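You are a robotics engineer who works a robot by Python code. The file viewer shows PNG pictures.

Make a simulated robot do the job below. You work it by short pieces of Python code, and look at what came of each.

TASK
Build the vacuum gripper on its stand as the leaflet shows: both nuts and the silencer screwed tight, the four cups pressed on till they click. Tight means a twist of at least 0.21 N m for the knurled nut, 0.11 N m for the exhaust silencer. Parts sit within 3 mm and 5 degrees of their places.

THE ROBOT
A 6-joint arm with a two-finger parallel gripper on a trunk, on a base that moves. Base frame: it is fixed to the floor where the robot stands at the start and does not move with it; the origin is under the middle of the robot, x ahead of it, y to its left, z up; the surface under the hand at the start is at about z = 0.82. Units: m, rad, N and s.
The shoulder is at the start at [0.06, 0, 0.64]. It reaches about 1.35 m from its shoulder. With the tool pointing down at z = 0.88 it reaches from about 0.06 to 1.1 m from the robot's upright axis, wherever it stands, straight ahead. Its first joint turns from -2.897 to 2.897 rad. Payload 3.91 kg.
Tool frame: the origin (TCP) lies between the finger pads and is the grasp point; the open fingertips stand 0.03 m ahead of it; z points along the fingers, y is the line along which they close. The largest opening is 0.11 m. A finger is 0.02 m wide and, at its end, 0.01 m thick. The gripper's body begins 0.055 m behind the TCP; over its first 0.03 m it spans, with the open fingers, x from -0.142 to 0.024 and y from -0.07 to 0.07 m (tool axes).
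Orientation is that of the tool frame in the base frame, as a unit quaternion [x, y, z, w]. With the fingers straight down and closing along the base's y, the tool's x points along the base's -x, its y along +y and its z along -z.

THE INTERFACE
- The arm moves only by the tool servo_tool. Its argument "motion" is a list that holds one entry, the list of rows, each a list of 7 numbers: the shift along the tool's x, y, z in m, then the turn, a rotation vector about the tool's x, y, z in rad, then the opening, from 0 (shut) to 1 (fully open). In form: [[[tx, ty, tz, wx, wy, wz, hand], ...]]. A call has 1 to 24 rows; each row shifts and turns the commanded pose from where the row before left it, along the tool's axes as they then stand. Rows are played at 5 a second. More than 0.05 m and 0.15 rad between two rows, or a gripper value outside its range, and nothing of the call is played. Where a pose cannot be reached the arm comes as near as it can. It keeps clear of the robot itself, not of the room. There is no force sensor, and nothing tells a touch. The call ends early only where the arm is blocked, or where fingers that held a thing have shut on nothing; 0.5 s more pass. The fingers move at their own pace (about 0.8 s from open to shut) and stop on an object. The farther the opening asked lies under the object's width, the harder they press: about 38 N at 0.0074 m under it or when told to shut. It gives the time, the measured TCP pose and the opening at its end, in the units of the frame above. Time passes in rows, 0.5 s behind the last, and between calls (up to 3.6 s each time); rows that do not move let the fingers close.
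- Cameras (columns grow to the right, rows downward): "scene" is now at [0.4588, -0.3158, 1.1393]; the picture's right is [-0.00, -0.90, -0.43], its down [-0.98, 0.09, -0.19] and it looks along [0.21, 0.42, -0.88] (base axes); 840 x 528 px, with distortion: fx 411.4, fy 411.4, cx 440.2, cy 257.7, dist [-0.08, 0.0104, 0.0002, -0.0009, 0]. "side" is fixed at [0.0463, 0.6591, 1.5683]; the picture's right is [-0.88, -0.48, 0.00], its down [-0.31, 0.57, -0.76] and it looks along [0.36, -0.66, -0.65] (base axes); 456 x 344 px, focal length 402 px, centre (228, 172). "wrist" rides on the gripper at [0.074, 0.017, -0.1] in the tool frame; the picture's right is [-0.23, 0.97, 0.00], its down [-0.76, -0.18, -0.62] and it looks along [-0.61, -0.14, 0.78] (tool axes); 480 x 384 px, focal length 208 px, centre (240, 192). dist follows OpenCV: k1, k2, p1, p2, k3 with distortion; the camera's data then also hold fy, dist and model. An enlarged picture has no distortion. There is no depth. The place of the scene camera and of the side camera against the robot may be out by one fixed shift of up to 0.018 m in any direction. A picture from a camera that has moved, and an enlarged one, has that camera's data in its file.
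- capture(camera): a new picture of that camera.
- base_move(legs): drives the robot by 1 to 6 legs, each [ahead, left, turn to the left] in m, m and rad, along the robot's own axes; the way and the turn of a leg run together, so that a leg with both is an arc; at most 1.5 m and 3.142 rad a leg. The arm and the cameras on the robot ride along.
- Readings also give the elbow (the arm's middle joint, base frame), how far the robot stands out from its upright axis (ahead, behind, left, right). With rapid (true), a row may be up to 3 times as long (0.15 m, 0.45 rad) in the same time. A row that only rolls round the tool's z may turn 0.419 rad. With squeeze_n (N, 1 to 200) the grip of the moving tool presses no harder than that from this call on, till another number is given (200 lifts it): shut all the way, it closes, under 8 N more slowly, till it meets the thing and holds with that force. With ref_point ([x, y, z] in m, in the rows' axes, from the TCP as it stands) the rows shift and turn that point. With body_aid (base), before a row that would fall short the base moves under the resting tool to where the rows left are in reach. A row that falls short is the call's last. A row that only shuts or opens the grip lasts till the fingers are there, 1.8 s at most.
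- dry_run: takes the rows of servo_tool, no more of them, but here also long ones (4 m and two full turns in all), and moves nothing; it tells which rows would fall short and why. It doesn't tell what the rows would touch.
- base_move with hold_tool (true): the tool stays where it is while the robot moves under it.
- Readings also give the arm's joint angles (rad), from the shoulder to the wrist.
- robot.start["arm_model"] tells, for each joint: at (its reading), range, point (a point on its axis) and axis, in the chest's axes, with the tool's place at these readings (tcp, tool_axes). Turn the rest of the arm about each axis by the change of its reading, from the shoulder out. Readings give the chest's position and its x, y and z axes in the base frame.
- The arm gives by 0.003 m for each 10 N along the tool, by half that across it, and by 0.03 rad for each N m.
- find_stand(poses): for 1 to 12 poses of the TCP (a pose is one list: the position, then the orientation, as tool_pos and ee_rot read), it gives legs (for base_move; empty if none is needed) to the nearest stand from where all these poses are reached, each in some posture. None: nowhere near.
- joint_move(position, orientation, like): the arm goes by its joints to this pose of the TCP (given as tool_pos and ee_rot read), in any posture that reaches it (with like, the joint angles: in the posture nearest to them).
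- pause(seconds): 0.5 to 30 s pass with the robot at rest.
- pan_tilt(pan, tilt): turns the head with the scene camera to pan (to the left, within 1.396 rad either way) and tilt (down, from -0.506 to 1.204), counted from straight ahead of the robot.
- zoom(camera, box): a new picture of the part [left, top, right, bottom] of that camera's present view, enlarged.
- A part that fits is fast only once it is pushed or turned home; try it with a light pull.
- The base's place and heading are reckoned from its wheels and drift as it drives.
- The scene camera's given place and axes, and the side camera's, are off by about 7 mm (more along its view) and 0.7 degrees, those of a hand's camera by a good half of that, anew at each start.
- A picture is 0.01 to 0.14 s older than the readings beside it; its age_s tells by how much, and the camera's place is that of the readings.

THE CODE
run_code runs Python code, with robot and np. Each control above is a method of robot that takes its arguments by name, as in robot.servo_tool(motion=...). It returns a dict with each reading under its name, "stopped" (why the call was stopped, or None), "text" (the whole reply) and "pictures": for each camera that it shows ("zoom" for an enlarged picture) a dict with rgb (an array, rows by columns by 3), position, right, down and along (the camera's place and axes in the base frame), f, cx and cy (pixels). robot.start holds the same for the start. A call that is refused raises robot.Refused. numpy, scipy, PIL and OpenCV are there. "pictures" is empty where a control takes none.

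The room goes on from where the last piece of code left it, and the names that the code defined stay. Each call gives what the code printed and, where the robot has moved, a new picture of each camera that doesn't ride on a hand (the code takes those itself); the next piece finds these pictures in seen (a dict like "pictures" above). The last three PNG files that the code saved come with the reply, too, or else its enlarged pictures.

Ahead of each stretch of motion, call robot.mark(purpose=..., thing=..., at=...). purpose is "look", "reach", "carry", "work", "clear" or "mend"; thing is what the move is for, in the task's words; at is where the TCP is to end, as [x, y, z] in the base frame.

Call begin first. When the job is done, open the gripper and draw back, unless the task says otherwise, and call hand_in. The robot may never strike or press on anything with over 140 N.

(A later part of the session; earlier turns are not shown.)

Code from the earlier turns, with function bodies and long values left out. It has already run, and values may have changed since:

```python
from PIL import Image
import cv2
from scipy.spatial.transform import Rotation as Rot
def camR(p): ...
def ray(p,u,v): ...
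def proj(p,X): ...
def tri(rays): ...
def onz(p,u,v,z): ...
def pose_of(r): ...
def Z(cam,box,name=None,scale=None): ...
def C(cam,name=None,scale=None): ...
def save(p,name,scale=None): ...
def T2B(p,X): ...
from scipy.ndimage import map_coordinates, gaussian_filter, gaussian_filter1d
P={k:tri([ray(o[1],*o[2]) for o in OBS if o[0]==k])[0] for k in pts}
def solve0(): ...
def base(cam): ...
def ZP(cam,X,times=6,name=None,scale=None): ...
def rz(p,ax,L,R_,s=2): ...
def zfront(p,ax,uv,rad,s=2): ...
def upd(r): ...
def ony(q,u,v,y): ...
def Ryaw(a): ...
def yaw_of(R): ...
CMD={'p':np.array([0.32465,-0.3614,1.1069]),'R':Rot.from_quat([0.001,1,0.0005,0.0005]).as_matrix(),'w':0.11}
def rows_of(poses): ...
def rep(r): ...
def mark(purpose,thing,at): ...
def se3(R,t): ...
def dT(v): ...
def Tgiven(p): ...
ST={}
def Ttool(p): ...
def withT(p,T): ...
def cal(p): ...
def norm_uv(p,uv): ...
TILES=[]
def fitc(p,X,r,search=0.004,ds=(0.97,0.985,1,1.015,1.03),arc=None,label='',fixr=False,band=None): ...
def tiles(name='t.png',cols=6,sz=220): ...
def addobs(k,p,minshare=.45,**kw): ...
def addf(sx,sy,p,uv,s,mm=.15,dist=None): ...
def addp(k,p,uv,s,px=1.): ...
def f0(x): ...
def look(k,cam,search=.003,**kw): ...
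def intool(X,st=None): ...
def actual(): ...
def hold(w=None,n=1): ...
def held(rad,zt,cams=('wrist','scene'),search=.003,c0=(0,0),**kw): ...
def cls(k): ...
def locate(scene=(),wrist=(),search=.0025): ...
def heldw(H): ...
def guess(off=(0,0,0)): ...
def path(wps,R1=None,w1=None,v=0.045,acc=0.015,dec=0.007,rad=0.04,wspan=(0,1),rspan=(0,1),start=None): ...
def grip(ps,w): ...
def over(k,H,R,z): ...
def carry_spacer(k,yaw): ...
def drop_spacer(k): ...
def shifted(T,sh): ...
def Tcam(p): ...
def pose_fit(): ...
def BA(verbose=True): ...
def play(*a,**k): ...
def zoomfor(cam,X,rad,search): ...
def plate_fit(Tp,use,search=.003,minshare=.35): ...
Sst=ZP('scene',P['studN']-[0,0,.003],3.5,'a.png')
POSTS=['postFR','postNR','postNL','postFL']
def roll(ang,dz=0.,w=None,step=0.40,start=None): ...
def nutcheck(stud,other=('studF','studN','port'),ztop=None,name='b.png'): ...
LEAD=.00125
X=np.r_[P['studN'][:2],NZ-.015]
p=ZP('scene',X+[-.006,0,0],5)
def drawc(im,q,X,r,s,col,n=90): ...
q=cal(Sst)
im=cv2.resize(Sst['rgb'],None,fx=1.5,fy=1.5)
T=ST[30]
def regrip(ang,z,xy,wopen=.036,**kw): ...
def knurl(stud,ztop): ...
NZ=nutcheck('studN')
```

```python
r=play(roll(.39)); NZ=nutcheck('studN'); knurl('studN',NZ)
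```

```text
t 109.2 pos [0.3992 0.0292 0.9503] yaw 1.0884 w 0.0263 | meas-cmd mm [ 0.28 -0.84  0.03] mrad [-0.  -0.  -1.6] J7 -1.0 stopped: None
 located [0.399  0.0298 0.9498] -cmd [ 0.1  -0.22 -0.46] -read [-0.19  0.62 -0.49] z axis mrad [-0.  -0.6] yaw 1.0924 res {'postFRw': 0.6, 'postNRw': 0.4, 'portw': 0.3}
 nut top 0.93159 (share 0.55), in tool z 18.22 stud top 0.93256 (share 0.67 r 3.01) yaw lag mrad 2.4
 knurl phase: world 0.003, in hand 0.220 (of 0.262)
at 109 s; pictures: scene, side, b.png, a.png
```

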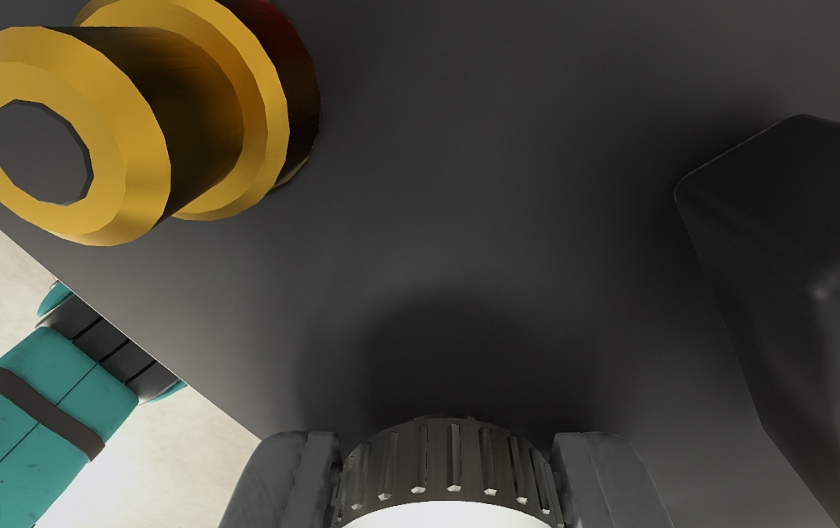

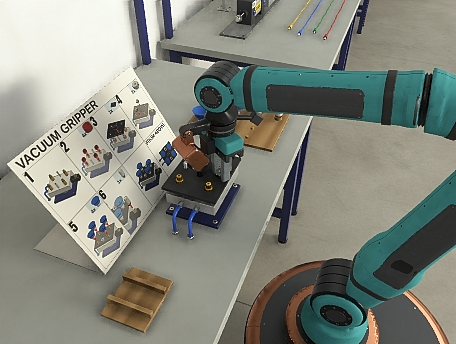

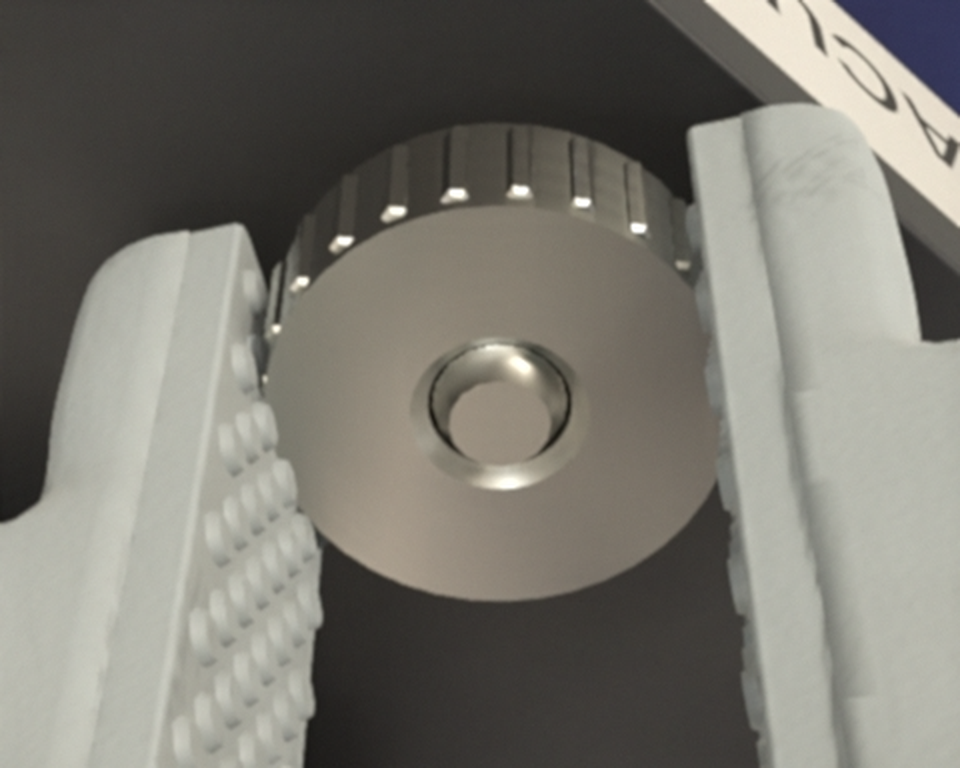

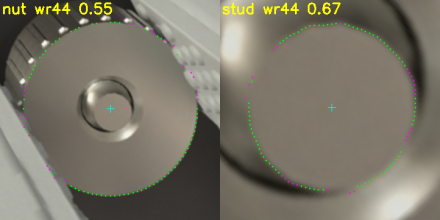

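```python
r=play(roll(.65,step=.3)); NZ=nutcheck('studN'); knurl('studN',NZ)
```

```text
t 110.5 pos [0.3992 0.0296 0.9505] yaw 0.4434 w 0.0262 | meas-cmd mm [ 0.28 -0.44  0.23] mrad [1.5 2.4 3.4] J7 -0.358 stopped: None
 located [0.3988 0.0299 0.95  ] -cmd [-0.16 -0.19 -0.32] -read [-0.44  0.26 -0.54] z axis mrad [-1.9  1.4] yaw 0.4449 res {'postNRw': 0.3, 'postNLw': 0.4, 'portw': 0.5}
 nut top 0.93155 (share 0.51), in tool z 18.40 stud top 0.93262 (share 0.57 r 3.02) yaw lag mrad 4.9
 knurl phase: world 0.160, in hand 0.239 (of 0.262)
at 111 s; pictures: scene, side, b.png, a.png
```

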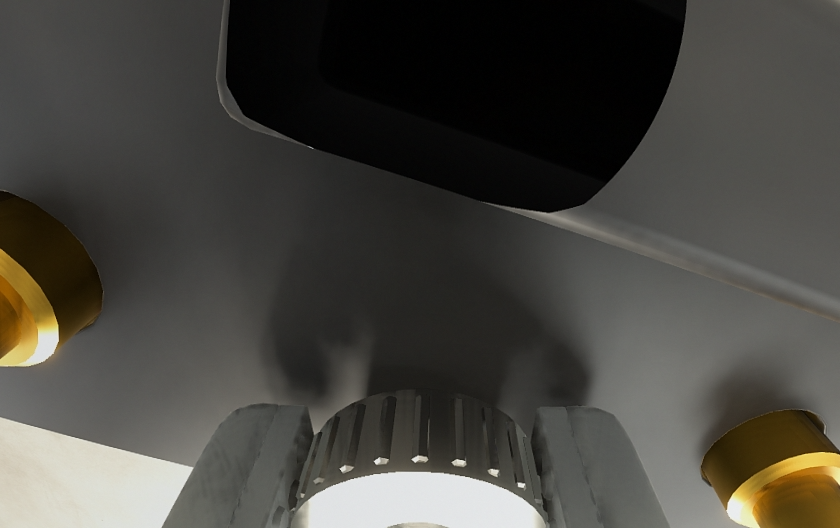

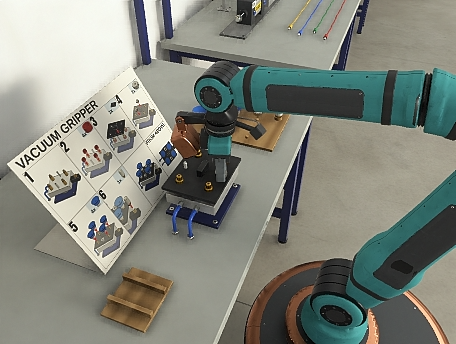

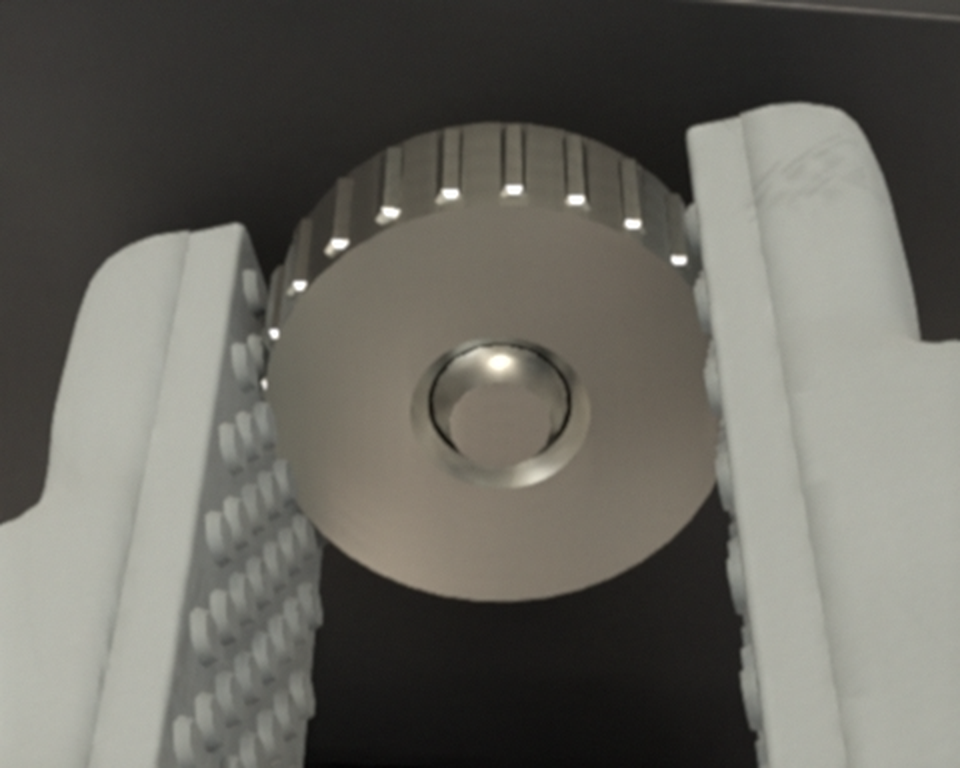

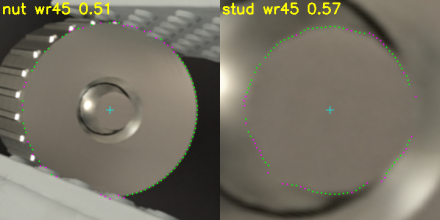

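```python
r=play(roll(.39,step=.2)); NZ=nutcheck('studN'); knurl('studN',NZ)
```

```text
t 111.6 pos [0.3989 0.0297 0.9503] yaw 0.0640 w 0.0262 | meas-cmd mm [-0.02 -0.34  0.03] mrad [ 1.9  4.1 14. ] J7 0.023 stopped: None
 located [0.3984 0.0299 0.9498] -cmd [-0.51 -0.12 -0.46] -read [-0.49  0.23 -0.48] z axis mrad [-3.   1.3] yaw 0.0669 res {'postNRw': 0.5, 'postNLw': 0.6, 'portw': 0.6}
 nut top 0.93153 (share 0.52), in tool z 18.29 stud top 0.93269 (share 0.48 r 3.02) yaw lag mrad 16.9
 knurl phase: world 0.094, in hand 0.028 (of 0.262)
at 112 s; pictures: scene, side, b.png, a.png
```

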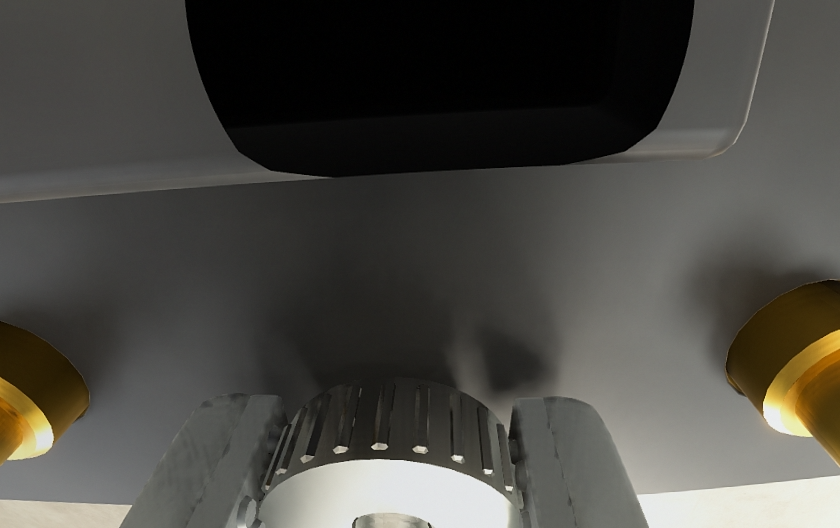

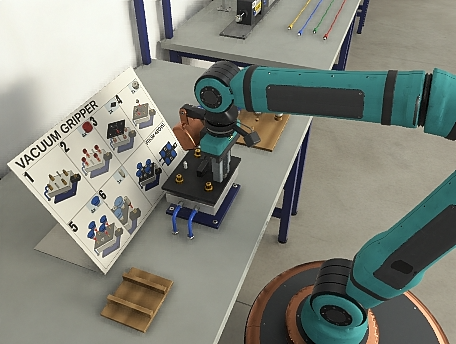

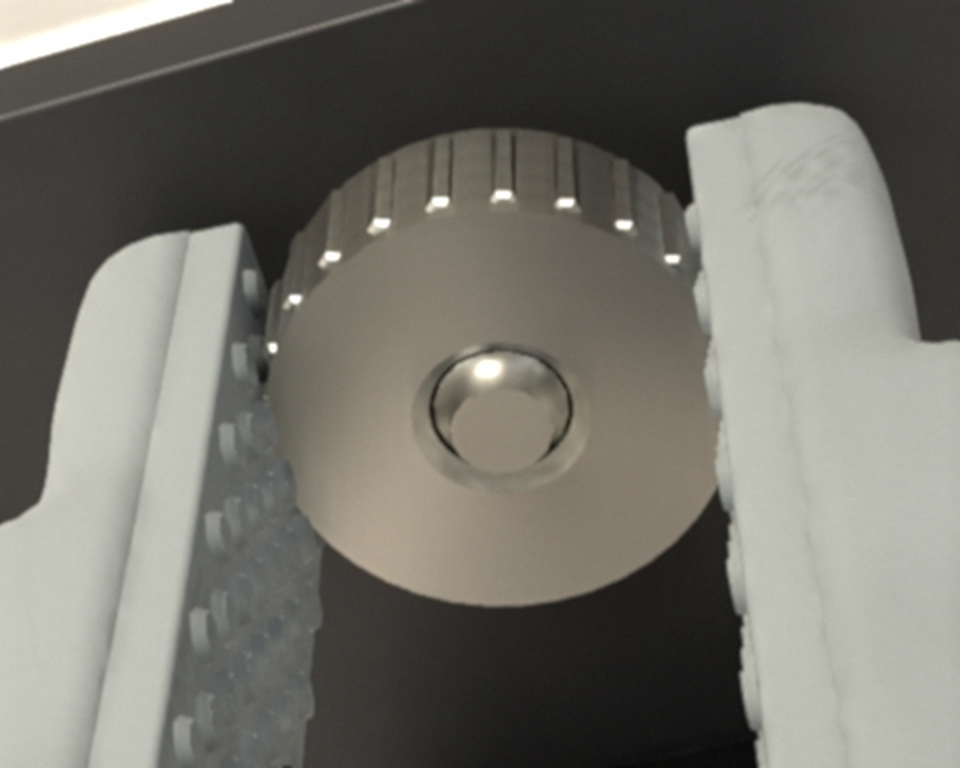

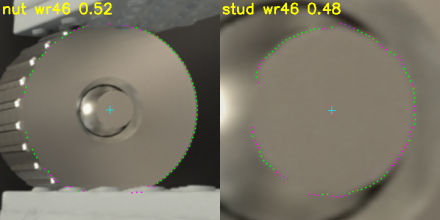

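```python
r=play(roll(.12,step=.12)); NZ=nutcheck('studN'); knurl('studN',NZ)
```

```text
t 112.4 pos [0.3991 0.0297 0.9503] yaw -0.0580 w 0.0262 | meas-cmd mm [ 0.18 -0.34  0.03] mrad [ 2.1  3.9 12. ] J7 0.143 stopped: None
 located [0.3986 0.03   0.9498] -cmd [-0.3  -0.03 -0.48] -read [-0.48  0.32 -0.51] z axis mrad [-2.5  1.2] yaw -0.0542 res {'postNRw': 0.7, 'postNLw': 0.5, 'portw': 0.7}
 nut top 0.93151 (share 0.53), in tool z 18.28 stud top 0.93265 (share 0.34 r 2.98) yaw lag mrad 15.8
 knurl phase: world 0.002, in hand 0.056 (of 0.262)
at 112 s; pictures: scene, side, b.png, a.png
```

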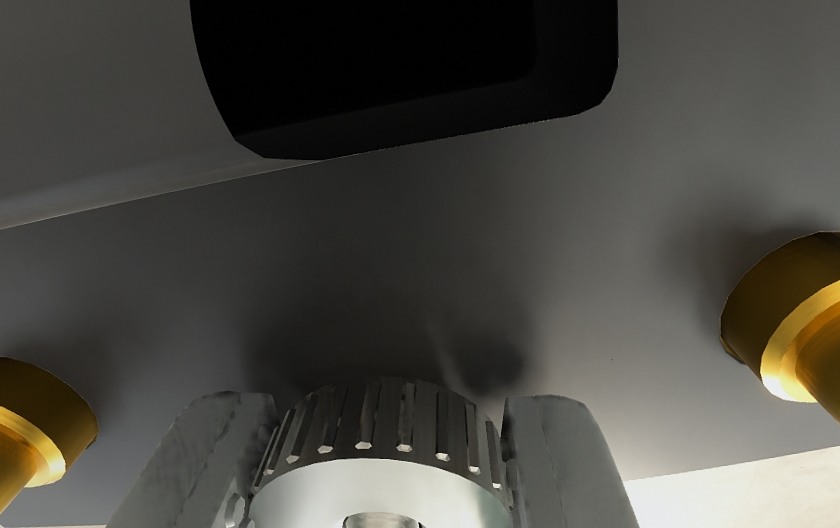

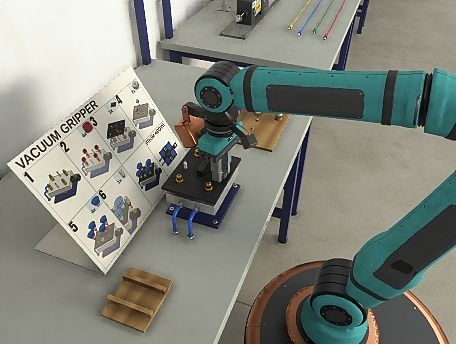

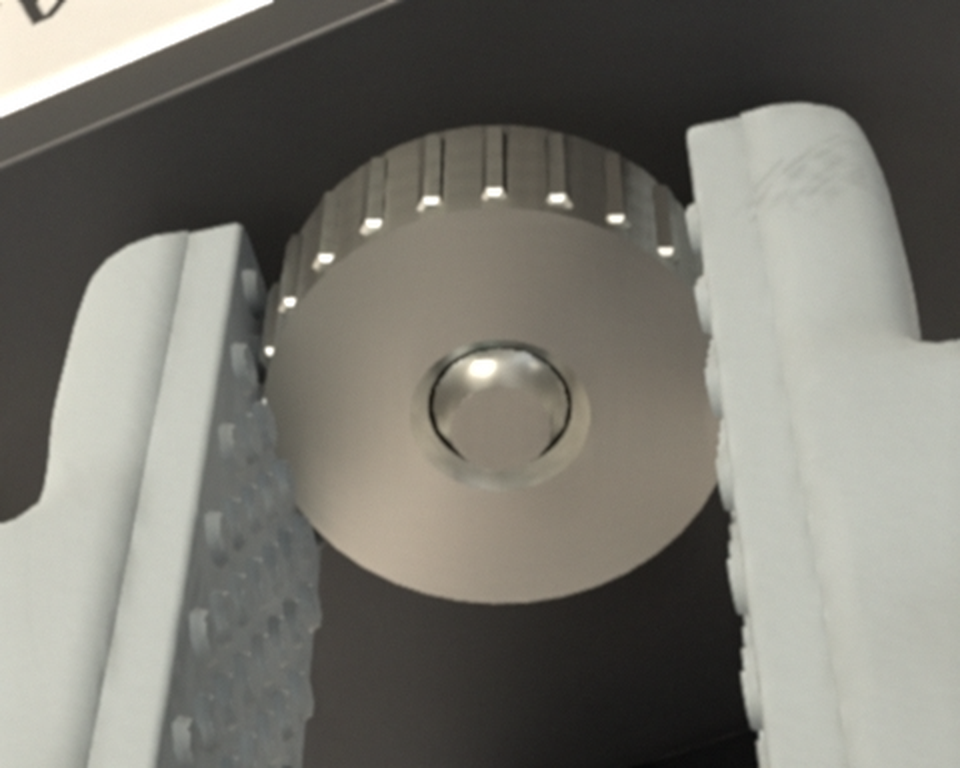

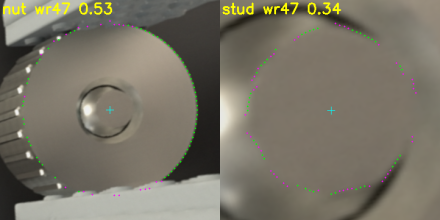

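```python
r=play(roll(.2,step=.2)); NZ=nutcheck('studN'); knurl('studN',NZ)
```

```text
t 113.2 pos [0.4006 0.0298 0.9502] yaw -0.2629 w 0.0266 | meas-cmd mm [ 1.68 -0.24 -0.07] mrad [ 1.7 -2.3  7.1] J7 0.349 stopped: None
 located [0.3994 0.0298 0.9497] -cmd [ 0.51 -0.26 -0.55] -read [-1.17 -0.02 -0.47] z axis mrad [2.2 1.6] yaw -0.2627 res {'postNLw': 0.6}
 nut top 0.93111 (share 0.62), in tool z 18.61 stud top 0.93226 (share 0.51 r 3.01) yaw lag mrad 7.3
 knurl phase: world 0.190, in hand 0.191 (of 0.262)
at 113 s; pictures: scene, side, b.png, a.png
```

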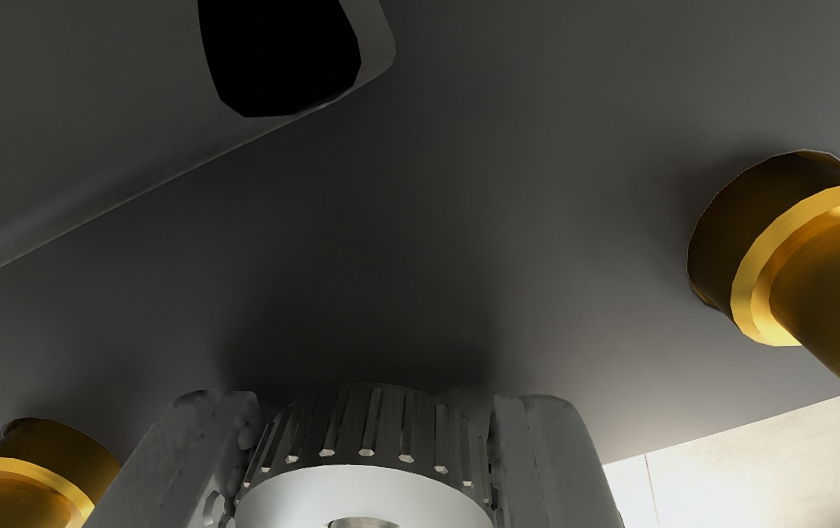

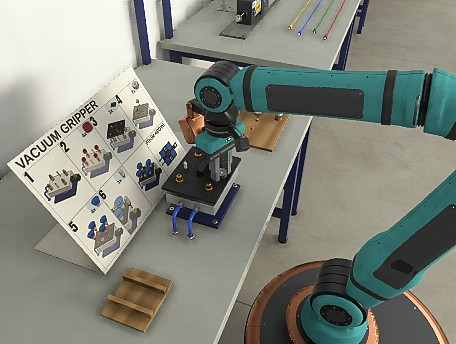

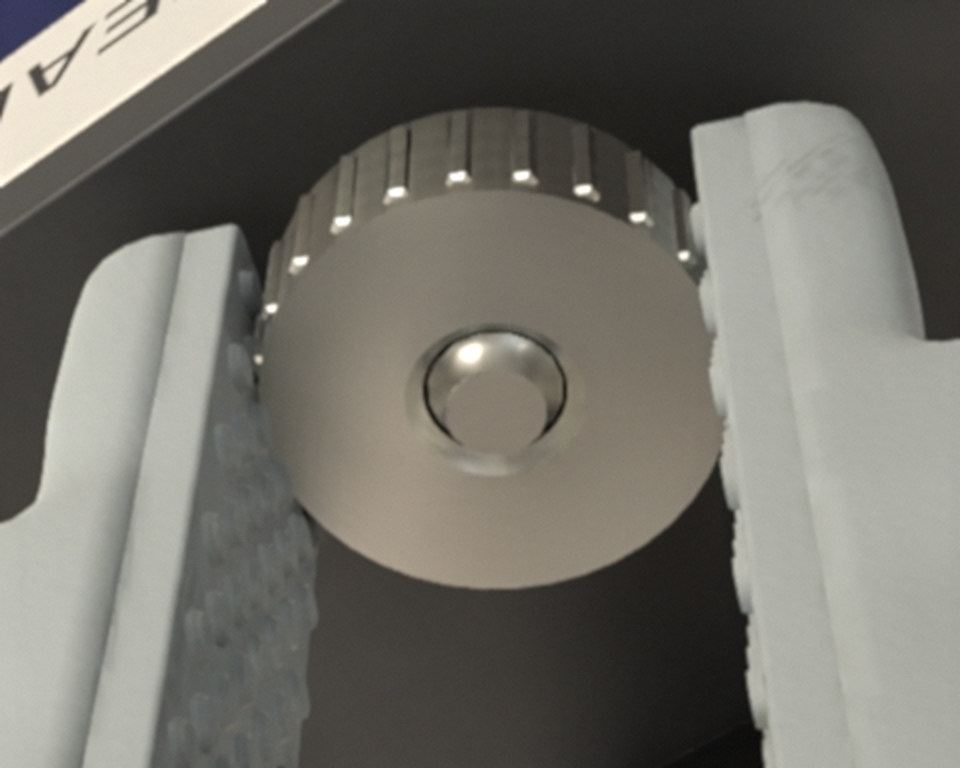

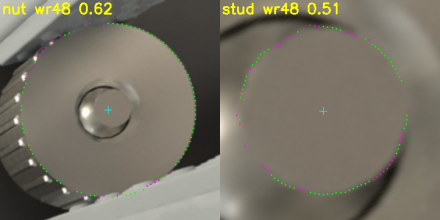

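```python
mark('clear','knurled nut',np.r_[CMD['p'][:2],0.99]); play(hold(0.040)); guess(); locate([],['postNR','postNL','port']); knurl('studN',.9315)
CMD['p']=actual().copy()
tgt=np.r_[P['n2'][:2],0.8635]; mark('reach','knurled nut',tgt)
r=play(path([np.r_[CMD['p'][:2],1.005],np.r_[tgt[:2],0.99],tgt+[0,0,.02]],Ryaw(1.2),0.040,rad=[(.025,.05),(.09,.07)],rspan=(.08,.88),dec=.005)); guess(); TILES.clear()
locate(['n2'],['n2','sil','c1','c3']); tiles('a.png'); print(intool(P['n2'])*1e3); ZP('side',P['studN']-[0,0,.01],8,'c.png')
```

```text
t 113.8 pos [0.401  0.03   0.9487] yaw -0.2688 w 0.0406 | meas-cmd mm [ 2.08 -0.04 -1.57] mrad [-2.   0.3  1.2] J7 0.358 stopped: None
 located [0.4    0.0302 0.9484] -cmd [ 1.13  0.12 -1.9 ] -read [-0.95  0.17 -0.33] z axis mrad [-0.3 -2. ] yaw -0.2686 res {'postNLw': 0.6}
 knurl phase: world 0.172, in hand 0.179 (of 0.262)
t 118.8 pos [ 0.4927 -0.3791  0.8838] yaw 1.2010 w 0.0406 | meas-cmd mm [-1.07 -0.23  0.3 ] mrad [0. 0. 1.] J7 -1.923 stopped: None
 located [ 0.4926 -0.3792  0.8841] -cmd [-1.13 -0.31  0.59] -read [-0.07 -0.08  0.29] z axis mrad [0.2 0.4] yaw 1.2016 res {'n2s': 0.2, 'n2w': 0.2, 'silw': 0.2}
[-0.6794 -0.9455 39.4513]
at 119 s; pictures: scene, side, a.png, c.png
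```

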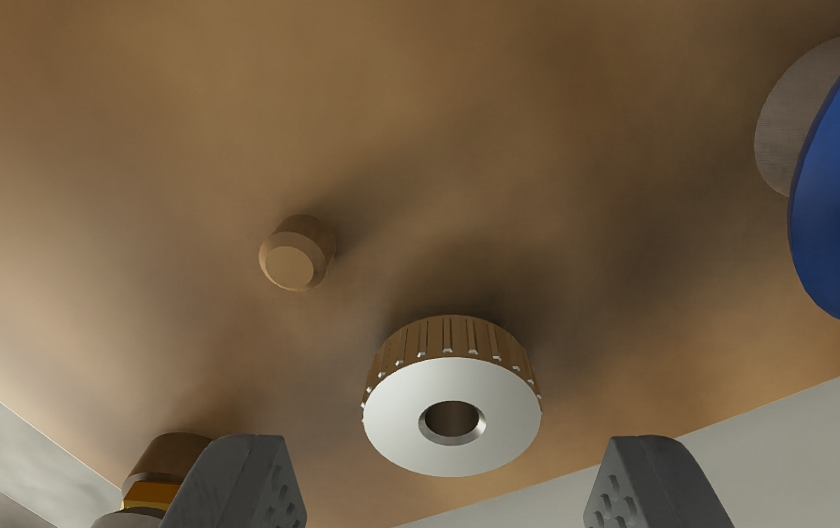

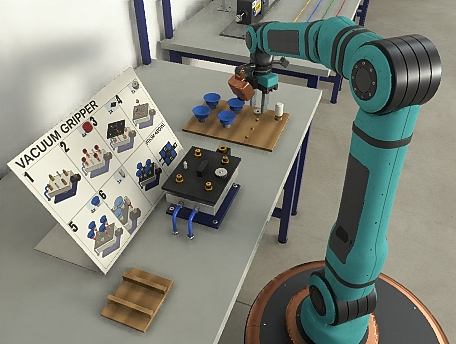

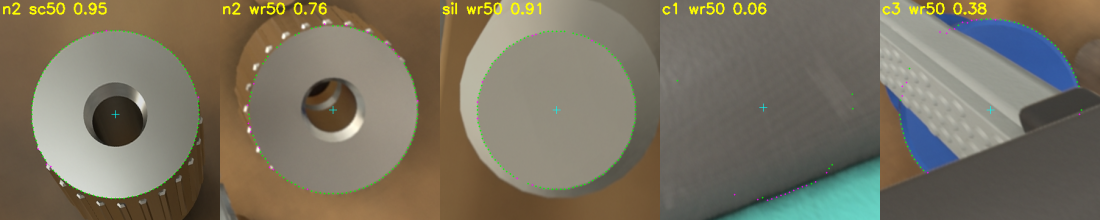

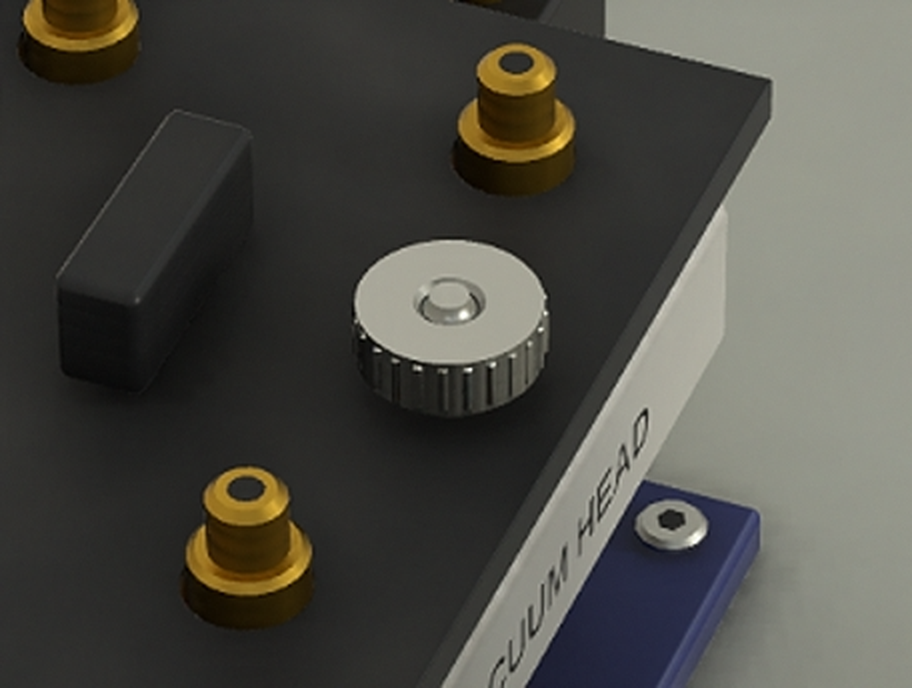

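```python
d=np.r_[P['n2'][:2],0.8637]-actual()
r=play(grip(path([CMD['p']+d],v=.012,acc=.008,dec=.005),0.)); guess()
H=held(.014,.019); assert abs(H[2]-.019)<.002 and abs(H[0])<.0012 and r['width']>.025
R=Ryaw(2.99); tgt=over('studF',H,R,0.975); mark('carry','knurled nut',np.r_[tgt[:2],.955])
ps=path([np.r_[CMD['p'][:2],1.005],np.r_[tgt[:2],1.01],tgt],R,rad=[(.08,.09),(.07,.025)],dec=.004,rspan=(.08,.95)); print(len(ps))
r=play(ps); guess()
locate(['studF']+POSTS,POSTS); H2=held(.014,H[2],cams=('wrist',),search=.001); print('err',(heldw(H+[0,0,.015])-P['studF'])*1e3); tiles('a.png',6)
```

```text
t 120.5 pos [ 0.4934 -0.3793  0.8658] yaw 1.2010 w 0.0267 | meas-cmd mm [-1.5  -0.74  2.69] mrad [1.7 1.1 1. ] J7 -1.922 stopped: None
 held wrist [ 1.68  0.2  19.  ] r 13.83 share 0.53 by size [ 0.71 -0.03 20.55]
 held scene [-1.96 -0.28 19.  ] r 13.65 share 0.34 by size [-0.61 -0.32 19.6 ]
 held tri [ 0.87 -0.18 20.29] 0.19
21
t 125.7 pos [0.4923 0.0426 0.9762] yaw 2.9894 w 0.0267 | meas-cmd mm [1.01 0.46 1.2 ] mrad [-6.   0.5 -0.6] J7 -2.887 stopped: None
 located [0.4907 0.0432 0.9764] -cmd [-0.62  1.09  1.36] -read [-1.63  0.63  0.16] z axis mrad [-1.1 -4.4] yaw 2.9877 res {'studFs': 0.5, 'postFRs': 1.3, 'postFLs': 0.8, 'postFRw': 0.6, 'postNRw': 0.2}
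 held wrist [ 0.76  0.14 20.29] r 14.02 share 0.44 by size [ 0.88  0.17 20.09]
err [-0.6637  0.9301  8.4506]
at 126 s; pictures: scene, side, a.png
```

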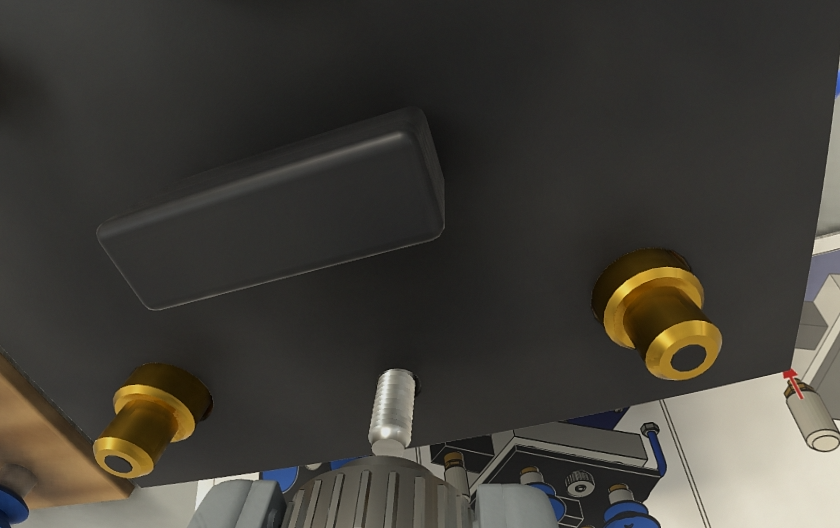

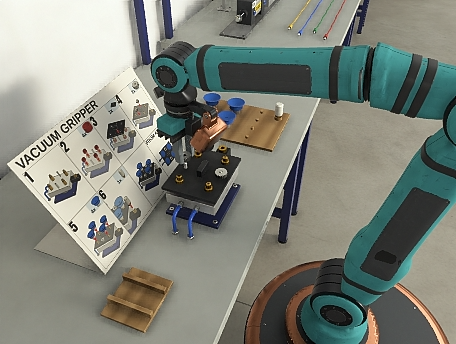

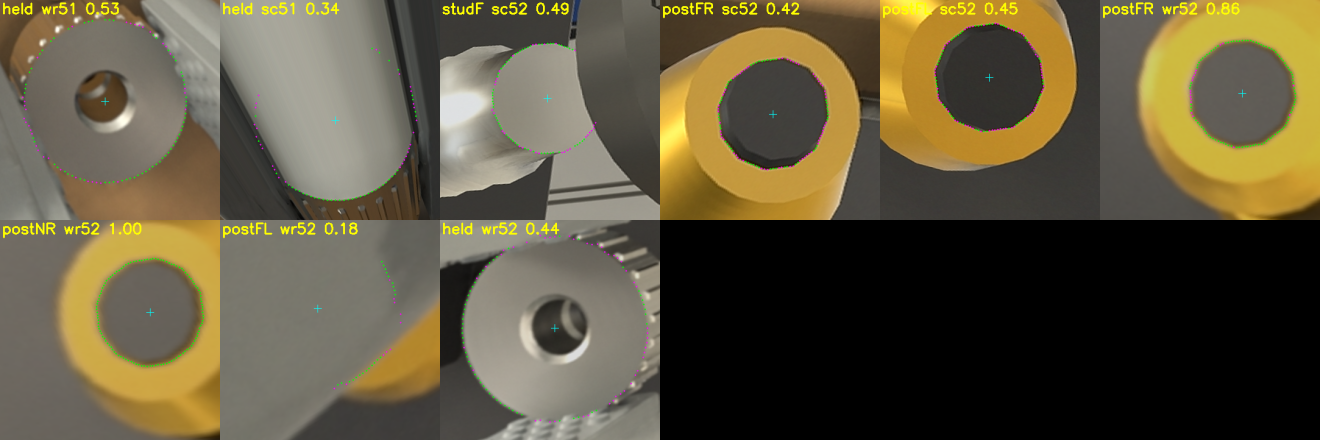

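```python
H=np.array([.0008,.00005,.0203]); CMD['p']=actual().copy()
e=P['studF']-heldw(H+[0,0,.015])
p1=CMD['p']+[e[0]*.8,e[1]*.8,-.004]; p2=np.r_[p1[:2],0.9366+H[2]-.002]
r=play(path([p1,p2],v=.004,acc=.004,dec=.002,rad=.002)); NZ=.9366
NZ=nutcheck('studF',('port',)); print(intool(np.r_[P['studF'][:2],NZ])*1e3)
```

```text
t 127.2 pos [0.4909 0.0421 0.9577] yaw 2.9894 w 0.0267 | meas-cmd mm [-0.38 -0.56  2.8 ] mrad [-4.1 -1.7 -0.6] J7 -2.889 stopped: None
 located [0.4909 0.0424 0.9568] -cmd [-0.39 -0.22  1.94] -read [-0.01  0.34 -0.86] z axis mrad [ 1.4 -3.7] yaw 2.9886 res {'postFRw': 0.3, 'portw': 0.2}
 nut top 0.93651 (share 0.62), in tool z 20.33 stud top 0.93265 (share 0.57 r 3.03) yaw lag mrad -1.4
[ 1.2687 -0.0157 20.331 ]
at 127 s; pictures: scene, side, b.png, a.png
```

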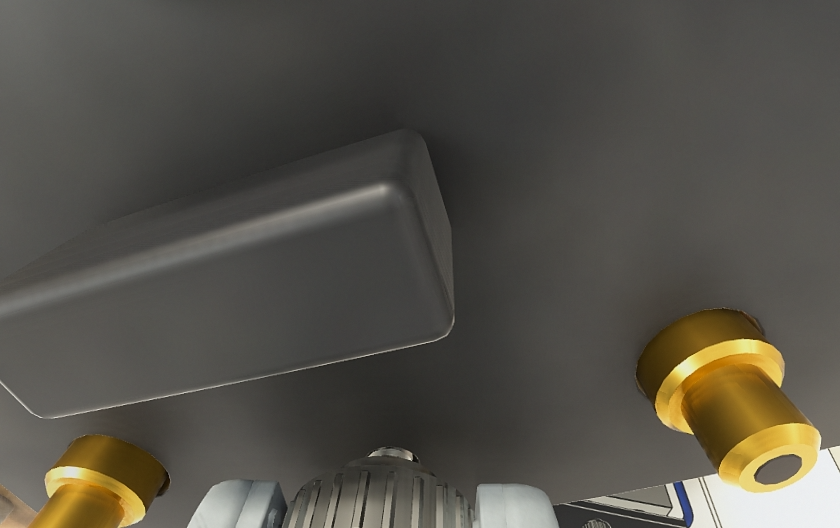

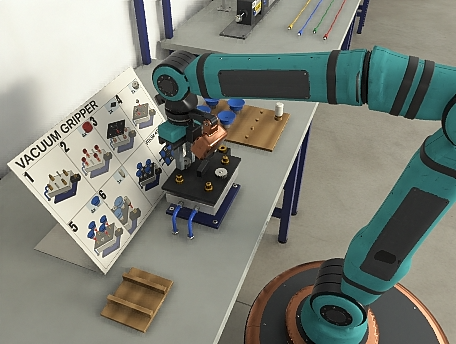

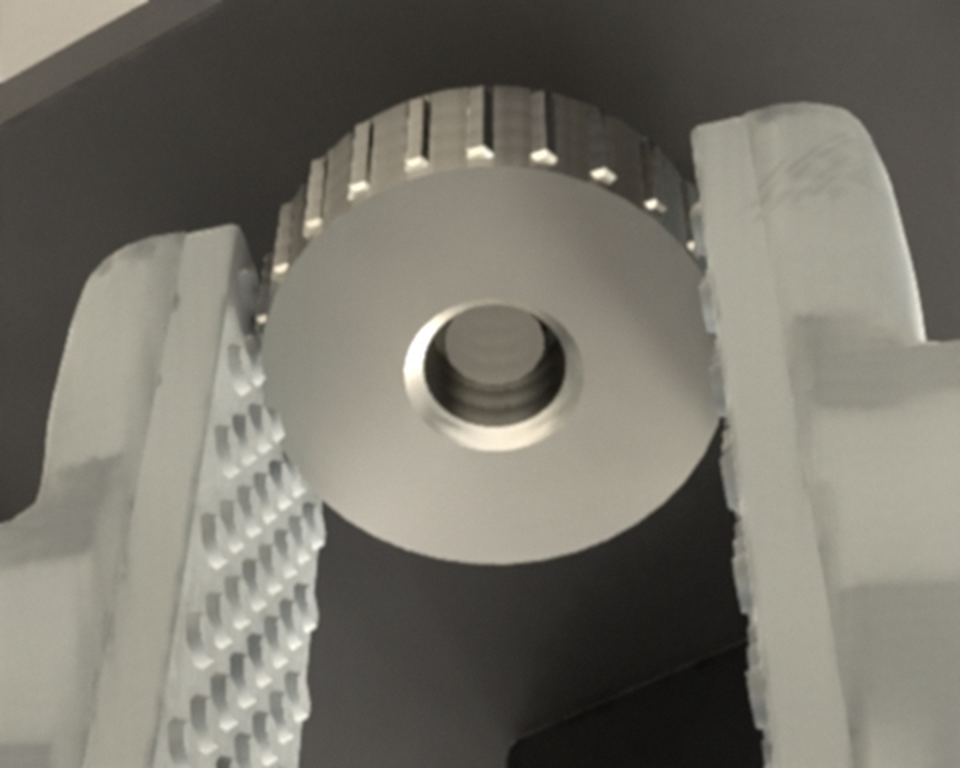

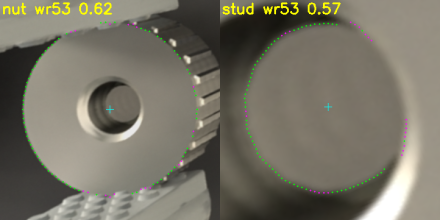

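```python
def about(ps,hx):
    c=CMD['R']@np.r_[hx,0]; return [(p+c-R@np.r_[hx,0],R,w) for p,R,w in ps]
mark('work','knurled nut',np.r_[P['studF'][:2],.9505])
r=play(about(roll(5.8,dz=-.0011,step=.415),[.0011,0])); NZ-=.00115
NZ=nutcheck('studF',('port',)); print(intool(np.r_[P['studF'][:2],NZ])*1e3)
```

```text
t 130.8 pos [0.4909 0.0415 0.9552] yaw -2.8060 w 0.0267 | meas-cmd mm [-0.43 -0.63  1.4 ] mrad [-3.9 -0.7  4. ] J7 2.904 stopped: None
 located [0.4911 0.0419 0.9557] -cmd [-0.21 -0.21  1.94] -read [0.22 0.42 0.54] z axis mrad [ 1.2 -4.1] yaw -2.8040 res {'postFRw': 0.4, 'postFLw': 0.4, 'portw': 0.5}
 nut top 0.93535 (share 0.68), in tool z 20.39 stud top 0.93263 (share 0.82 r 3.05) yaw lag mrad 6.0
[ 1.0933  0.0176 20.3926]
at 131 s; pictures: scene, side, b.png, a.png
```

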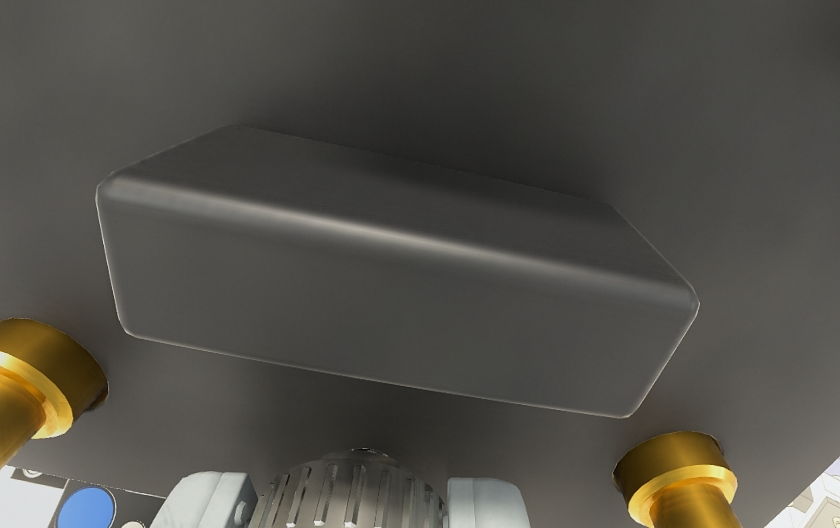

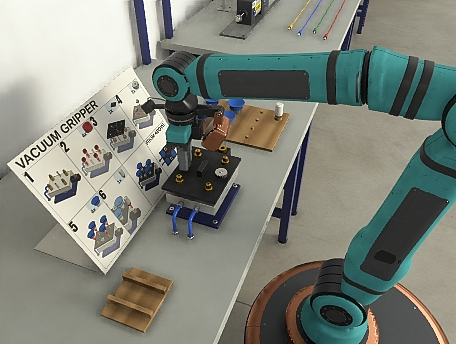

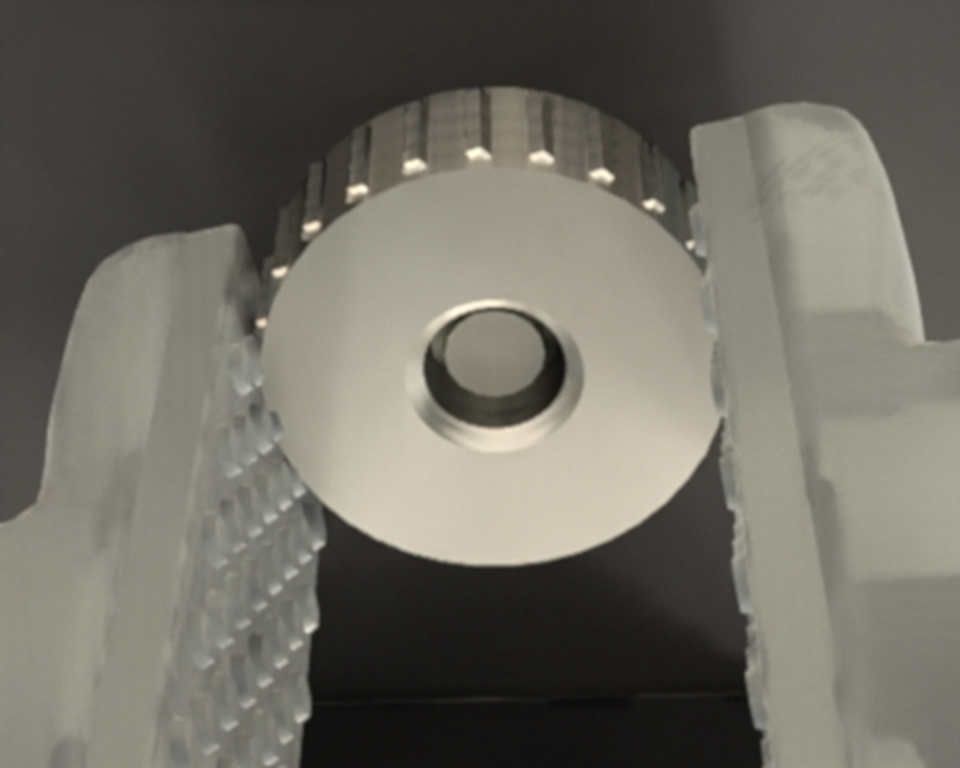

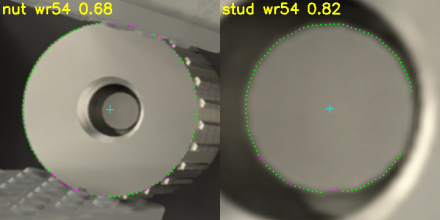

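```python
for i in range(3):
    regrip(5.8,NZ+.0185,P['studF'][:2],quiet=True); z0=nutcheck('studF',('port',)); CMD['p']=actual().copy()
    hx=intool(np.r_[P['studF'][:2],NZ]); print(' in tool',hx*1e3); assert abs(z0-NZ)<.0004 and abs(hx[0])<.002 and .015<hx[2]<.022
    r=play(about(roll(5.8,dz=-LEAD*5.8/6.283-.0001,step=.415),hx[:2]),quiet=True); NZ-=.00115
    NZ=nutcheck('studF',('port',)); assert abs(z0-NZ-.00115)<.0003
```

```text
located [0.4918 0.0423 0.9539] -cmd [-0.34  0.14  0.01] -read [-0.46  1.22  0.76] z axis mrad [-0.5  1. ] yaw 2.9886 res {'postFRw': 0.2, 'portw': 0.3}
 nut top 0.93551 (share 0.59), in tool z 18.34 stud top 0.93282 (share 0.84 r 3.05) yaw lag mrad -1.4
 in tool [ 0.3646  0.1008 18.5063]
 located [0.4916 0.042  0.9522] -cmd [-0.17 -0.12 -0.36] -read [-0.76  1.23 -0.56] z axis mrad [ 0.5 -2.1] yaw -2.8066 res {'postFRw': 0.5, 'postFLw': 0.4, 'portw': 0.6}
 nut top 0.93419 (share 0.68), in tool z 18.05 stud top 0.93263 (share 0.97 r 3.05) yaw lag mrad 3.4
 located [0.4924 0.0423 0.9518] -cmd [ 0.24  0.16 -0.87] -read [-0.38 -0.06  0.23] z axis mrad [-3.  -2.6] yaw 2.9899 res {'postFRw': 0.3, 'portw': 0.4}
 nut top 0.93436 (share 0.62), in tool z 17.47 stud top 0.93280 (share 0.87 r 3.06) yaw lag mrad -0.1
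 in tool [-0.1719  0.1386 17.634 ]
 located [0.4922 0.0422 0.9504] -cmd [-0.14 -0.18 -0.21] -read [-0.49 -0.26 -0.44] z axis mrad [ 0.2 -3.5] yaw -2.8095 res {'postFRw': 0.8, 'postFLw': 0.4, 'portw': 0.6}
 nut top 0.93306 (share 0.70), in tool z 17.30 stud top 0.93266 (share 0.99 r 3.06) yaw lag mrad 0.5
 located [0.4924 0.0421 0.9518] -cmd [ 0.18 -0.08  0.22] -read [0.35 0.11 0.98] z axis mrad [-2.7  2.1] yaw 2.9884 res {'postFRw': 0.4, 'portw': 0.5}
 nut top 0.93326 (share 0.60), in tool z 18.52 stud top 0.93285 (share 0.98 r 3.05) yaw lag mrad -1.6
 in tool [-0.1316 -0.0163 18.7181]
 located [0.4924 0.0423 0.9506] -cmd [0.01 0.09 0.09] -read [-0.03  0.77  0.82] z axis mrad [ 2.4 -0.3] yaw -2.8034 res {'postFRw': 0.5, 'postFLw': 0.3, 'portw': 0.5}
 nut top 0.93189 (share 0.71), in tool z 18.73 stud top 0.93262 (share 0.63 r 3.05) yaw lag mrad 6.6
at 155 s; pictures: scene, side, b.png, a.png
```

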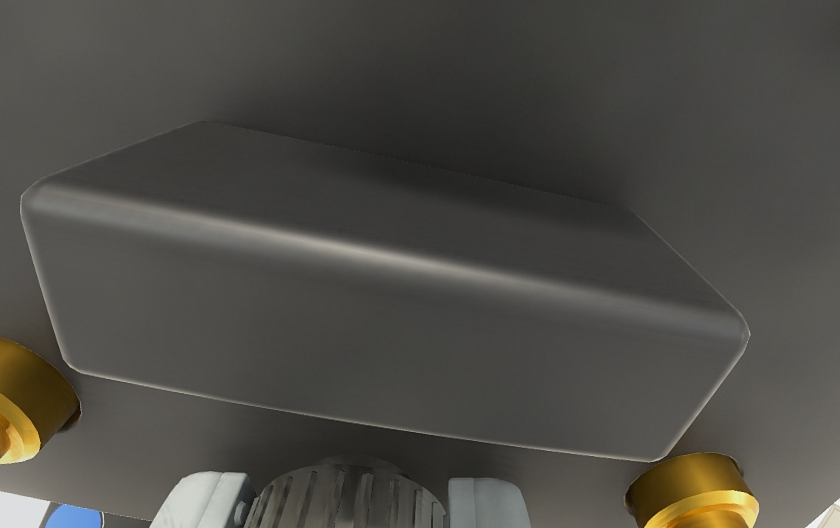

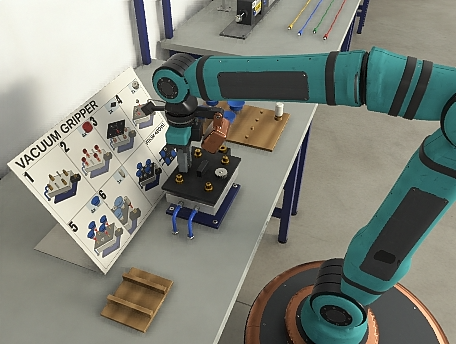

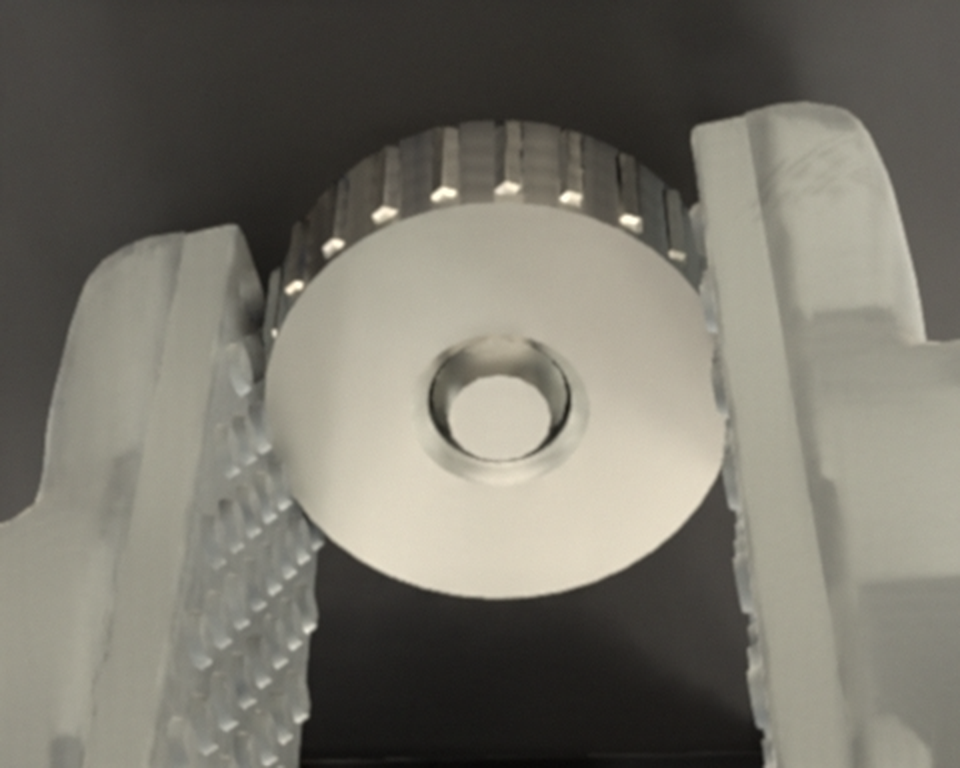

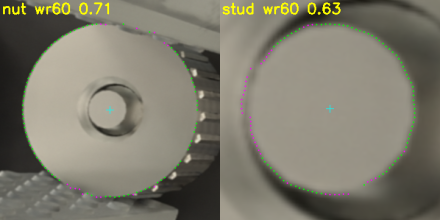

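```python
regrip(5.8,NZ+.0185,P['studF'][:2]); z0=nutcheck('studF',('port',),name='c.png'); knurl('studF',NZ); CMD['p']=actual().copy()
hx=intool(np.r_[P['studF'][:2],NZ]); print(hx*1e3)
def rollsteps(steps,lead=LEAD):
    f=np.cumsum(steps); return [(CMD['p']+[0,0,-lead*x/6.283],CMD['R']@Rot.from_rotvec([0,0,x]).as_matrix(),CMD['w']) for x in f]
r=play(about(rollsteps([.2,.4,.4,.4,.4,.35,.25,.2,.15,.1,.05]),hx[:2])); NZ=nutcheck('studF',('port',),ztop=.9315); knurl('studF',NZ)
```

```text
t 159.3 pos [0.4925 0.0414 0.9498] yaw 2.9914 w 0.0269 | meas-cmd mm [ 0.32 -0.79 -0.59] mrad [-0.2 -2.   1.4] J7 -2.897 stopped: None
 located [0.4924 0.0421 0.9503] -cmd [ 0.22 -0.07 -0.05] -read [-0.1   0.72  0.53] z axis mrad [ 2.1 -0.4] yaw 2.9917 res {'postFRw': 0.2, 'portw': 0.1}
 nut top 0.93179 (share 0.55), in tool z 18.54 stud top 0.93263 (share 0.59 r 3.05) yaw lag mrad 1.7
 knurl phase: world 0.061, in hand 0.211 (of 0.262)
[-0.2652 -0.0364 18.4448]
t 162.0 pos [0.491  0.0408 0.9503] yaw 0.1060 w 0.0263 | meas-cmd mm [-0.87 -1.41  0.54] mrad [-0.1  2.  16. ] J7 -0.009 stopped: None
 located [0.4911 0.042  0.9499] -cmd [-0.75 -0.23  0.11] -read [ 0.12  1.18 -0.44] z axis mrad [0.3 1.5] yaw 0.1065 res {'postFRw': 0.7, 'postNRw': 0.4, 'postFLw': 0.3, 'portw': 0.5}
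 nut top 0.93126 (share 0.51), in tool z 18.60 stud top 0.93248 (share 0.38 r 2.98) yaw lag mrad 16.5
 knurl phase: world 0.166, in hand 0.059 (of 0.262)
at 162 s; pictures: scene, side, c.png, b.png, a.png
```

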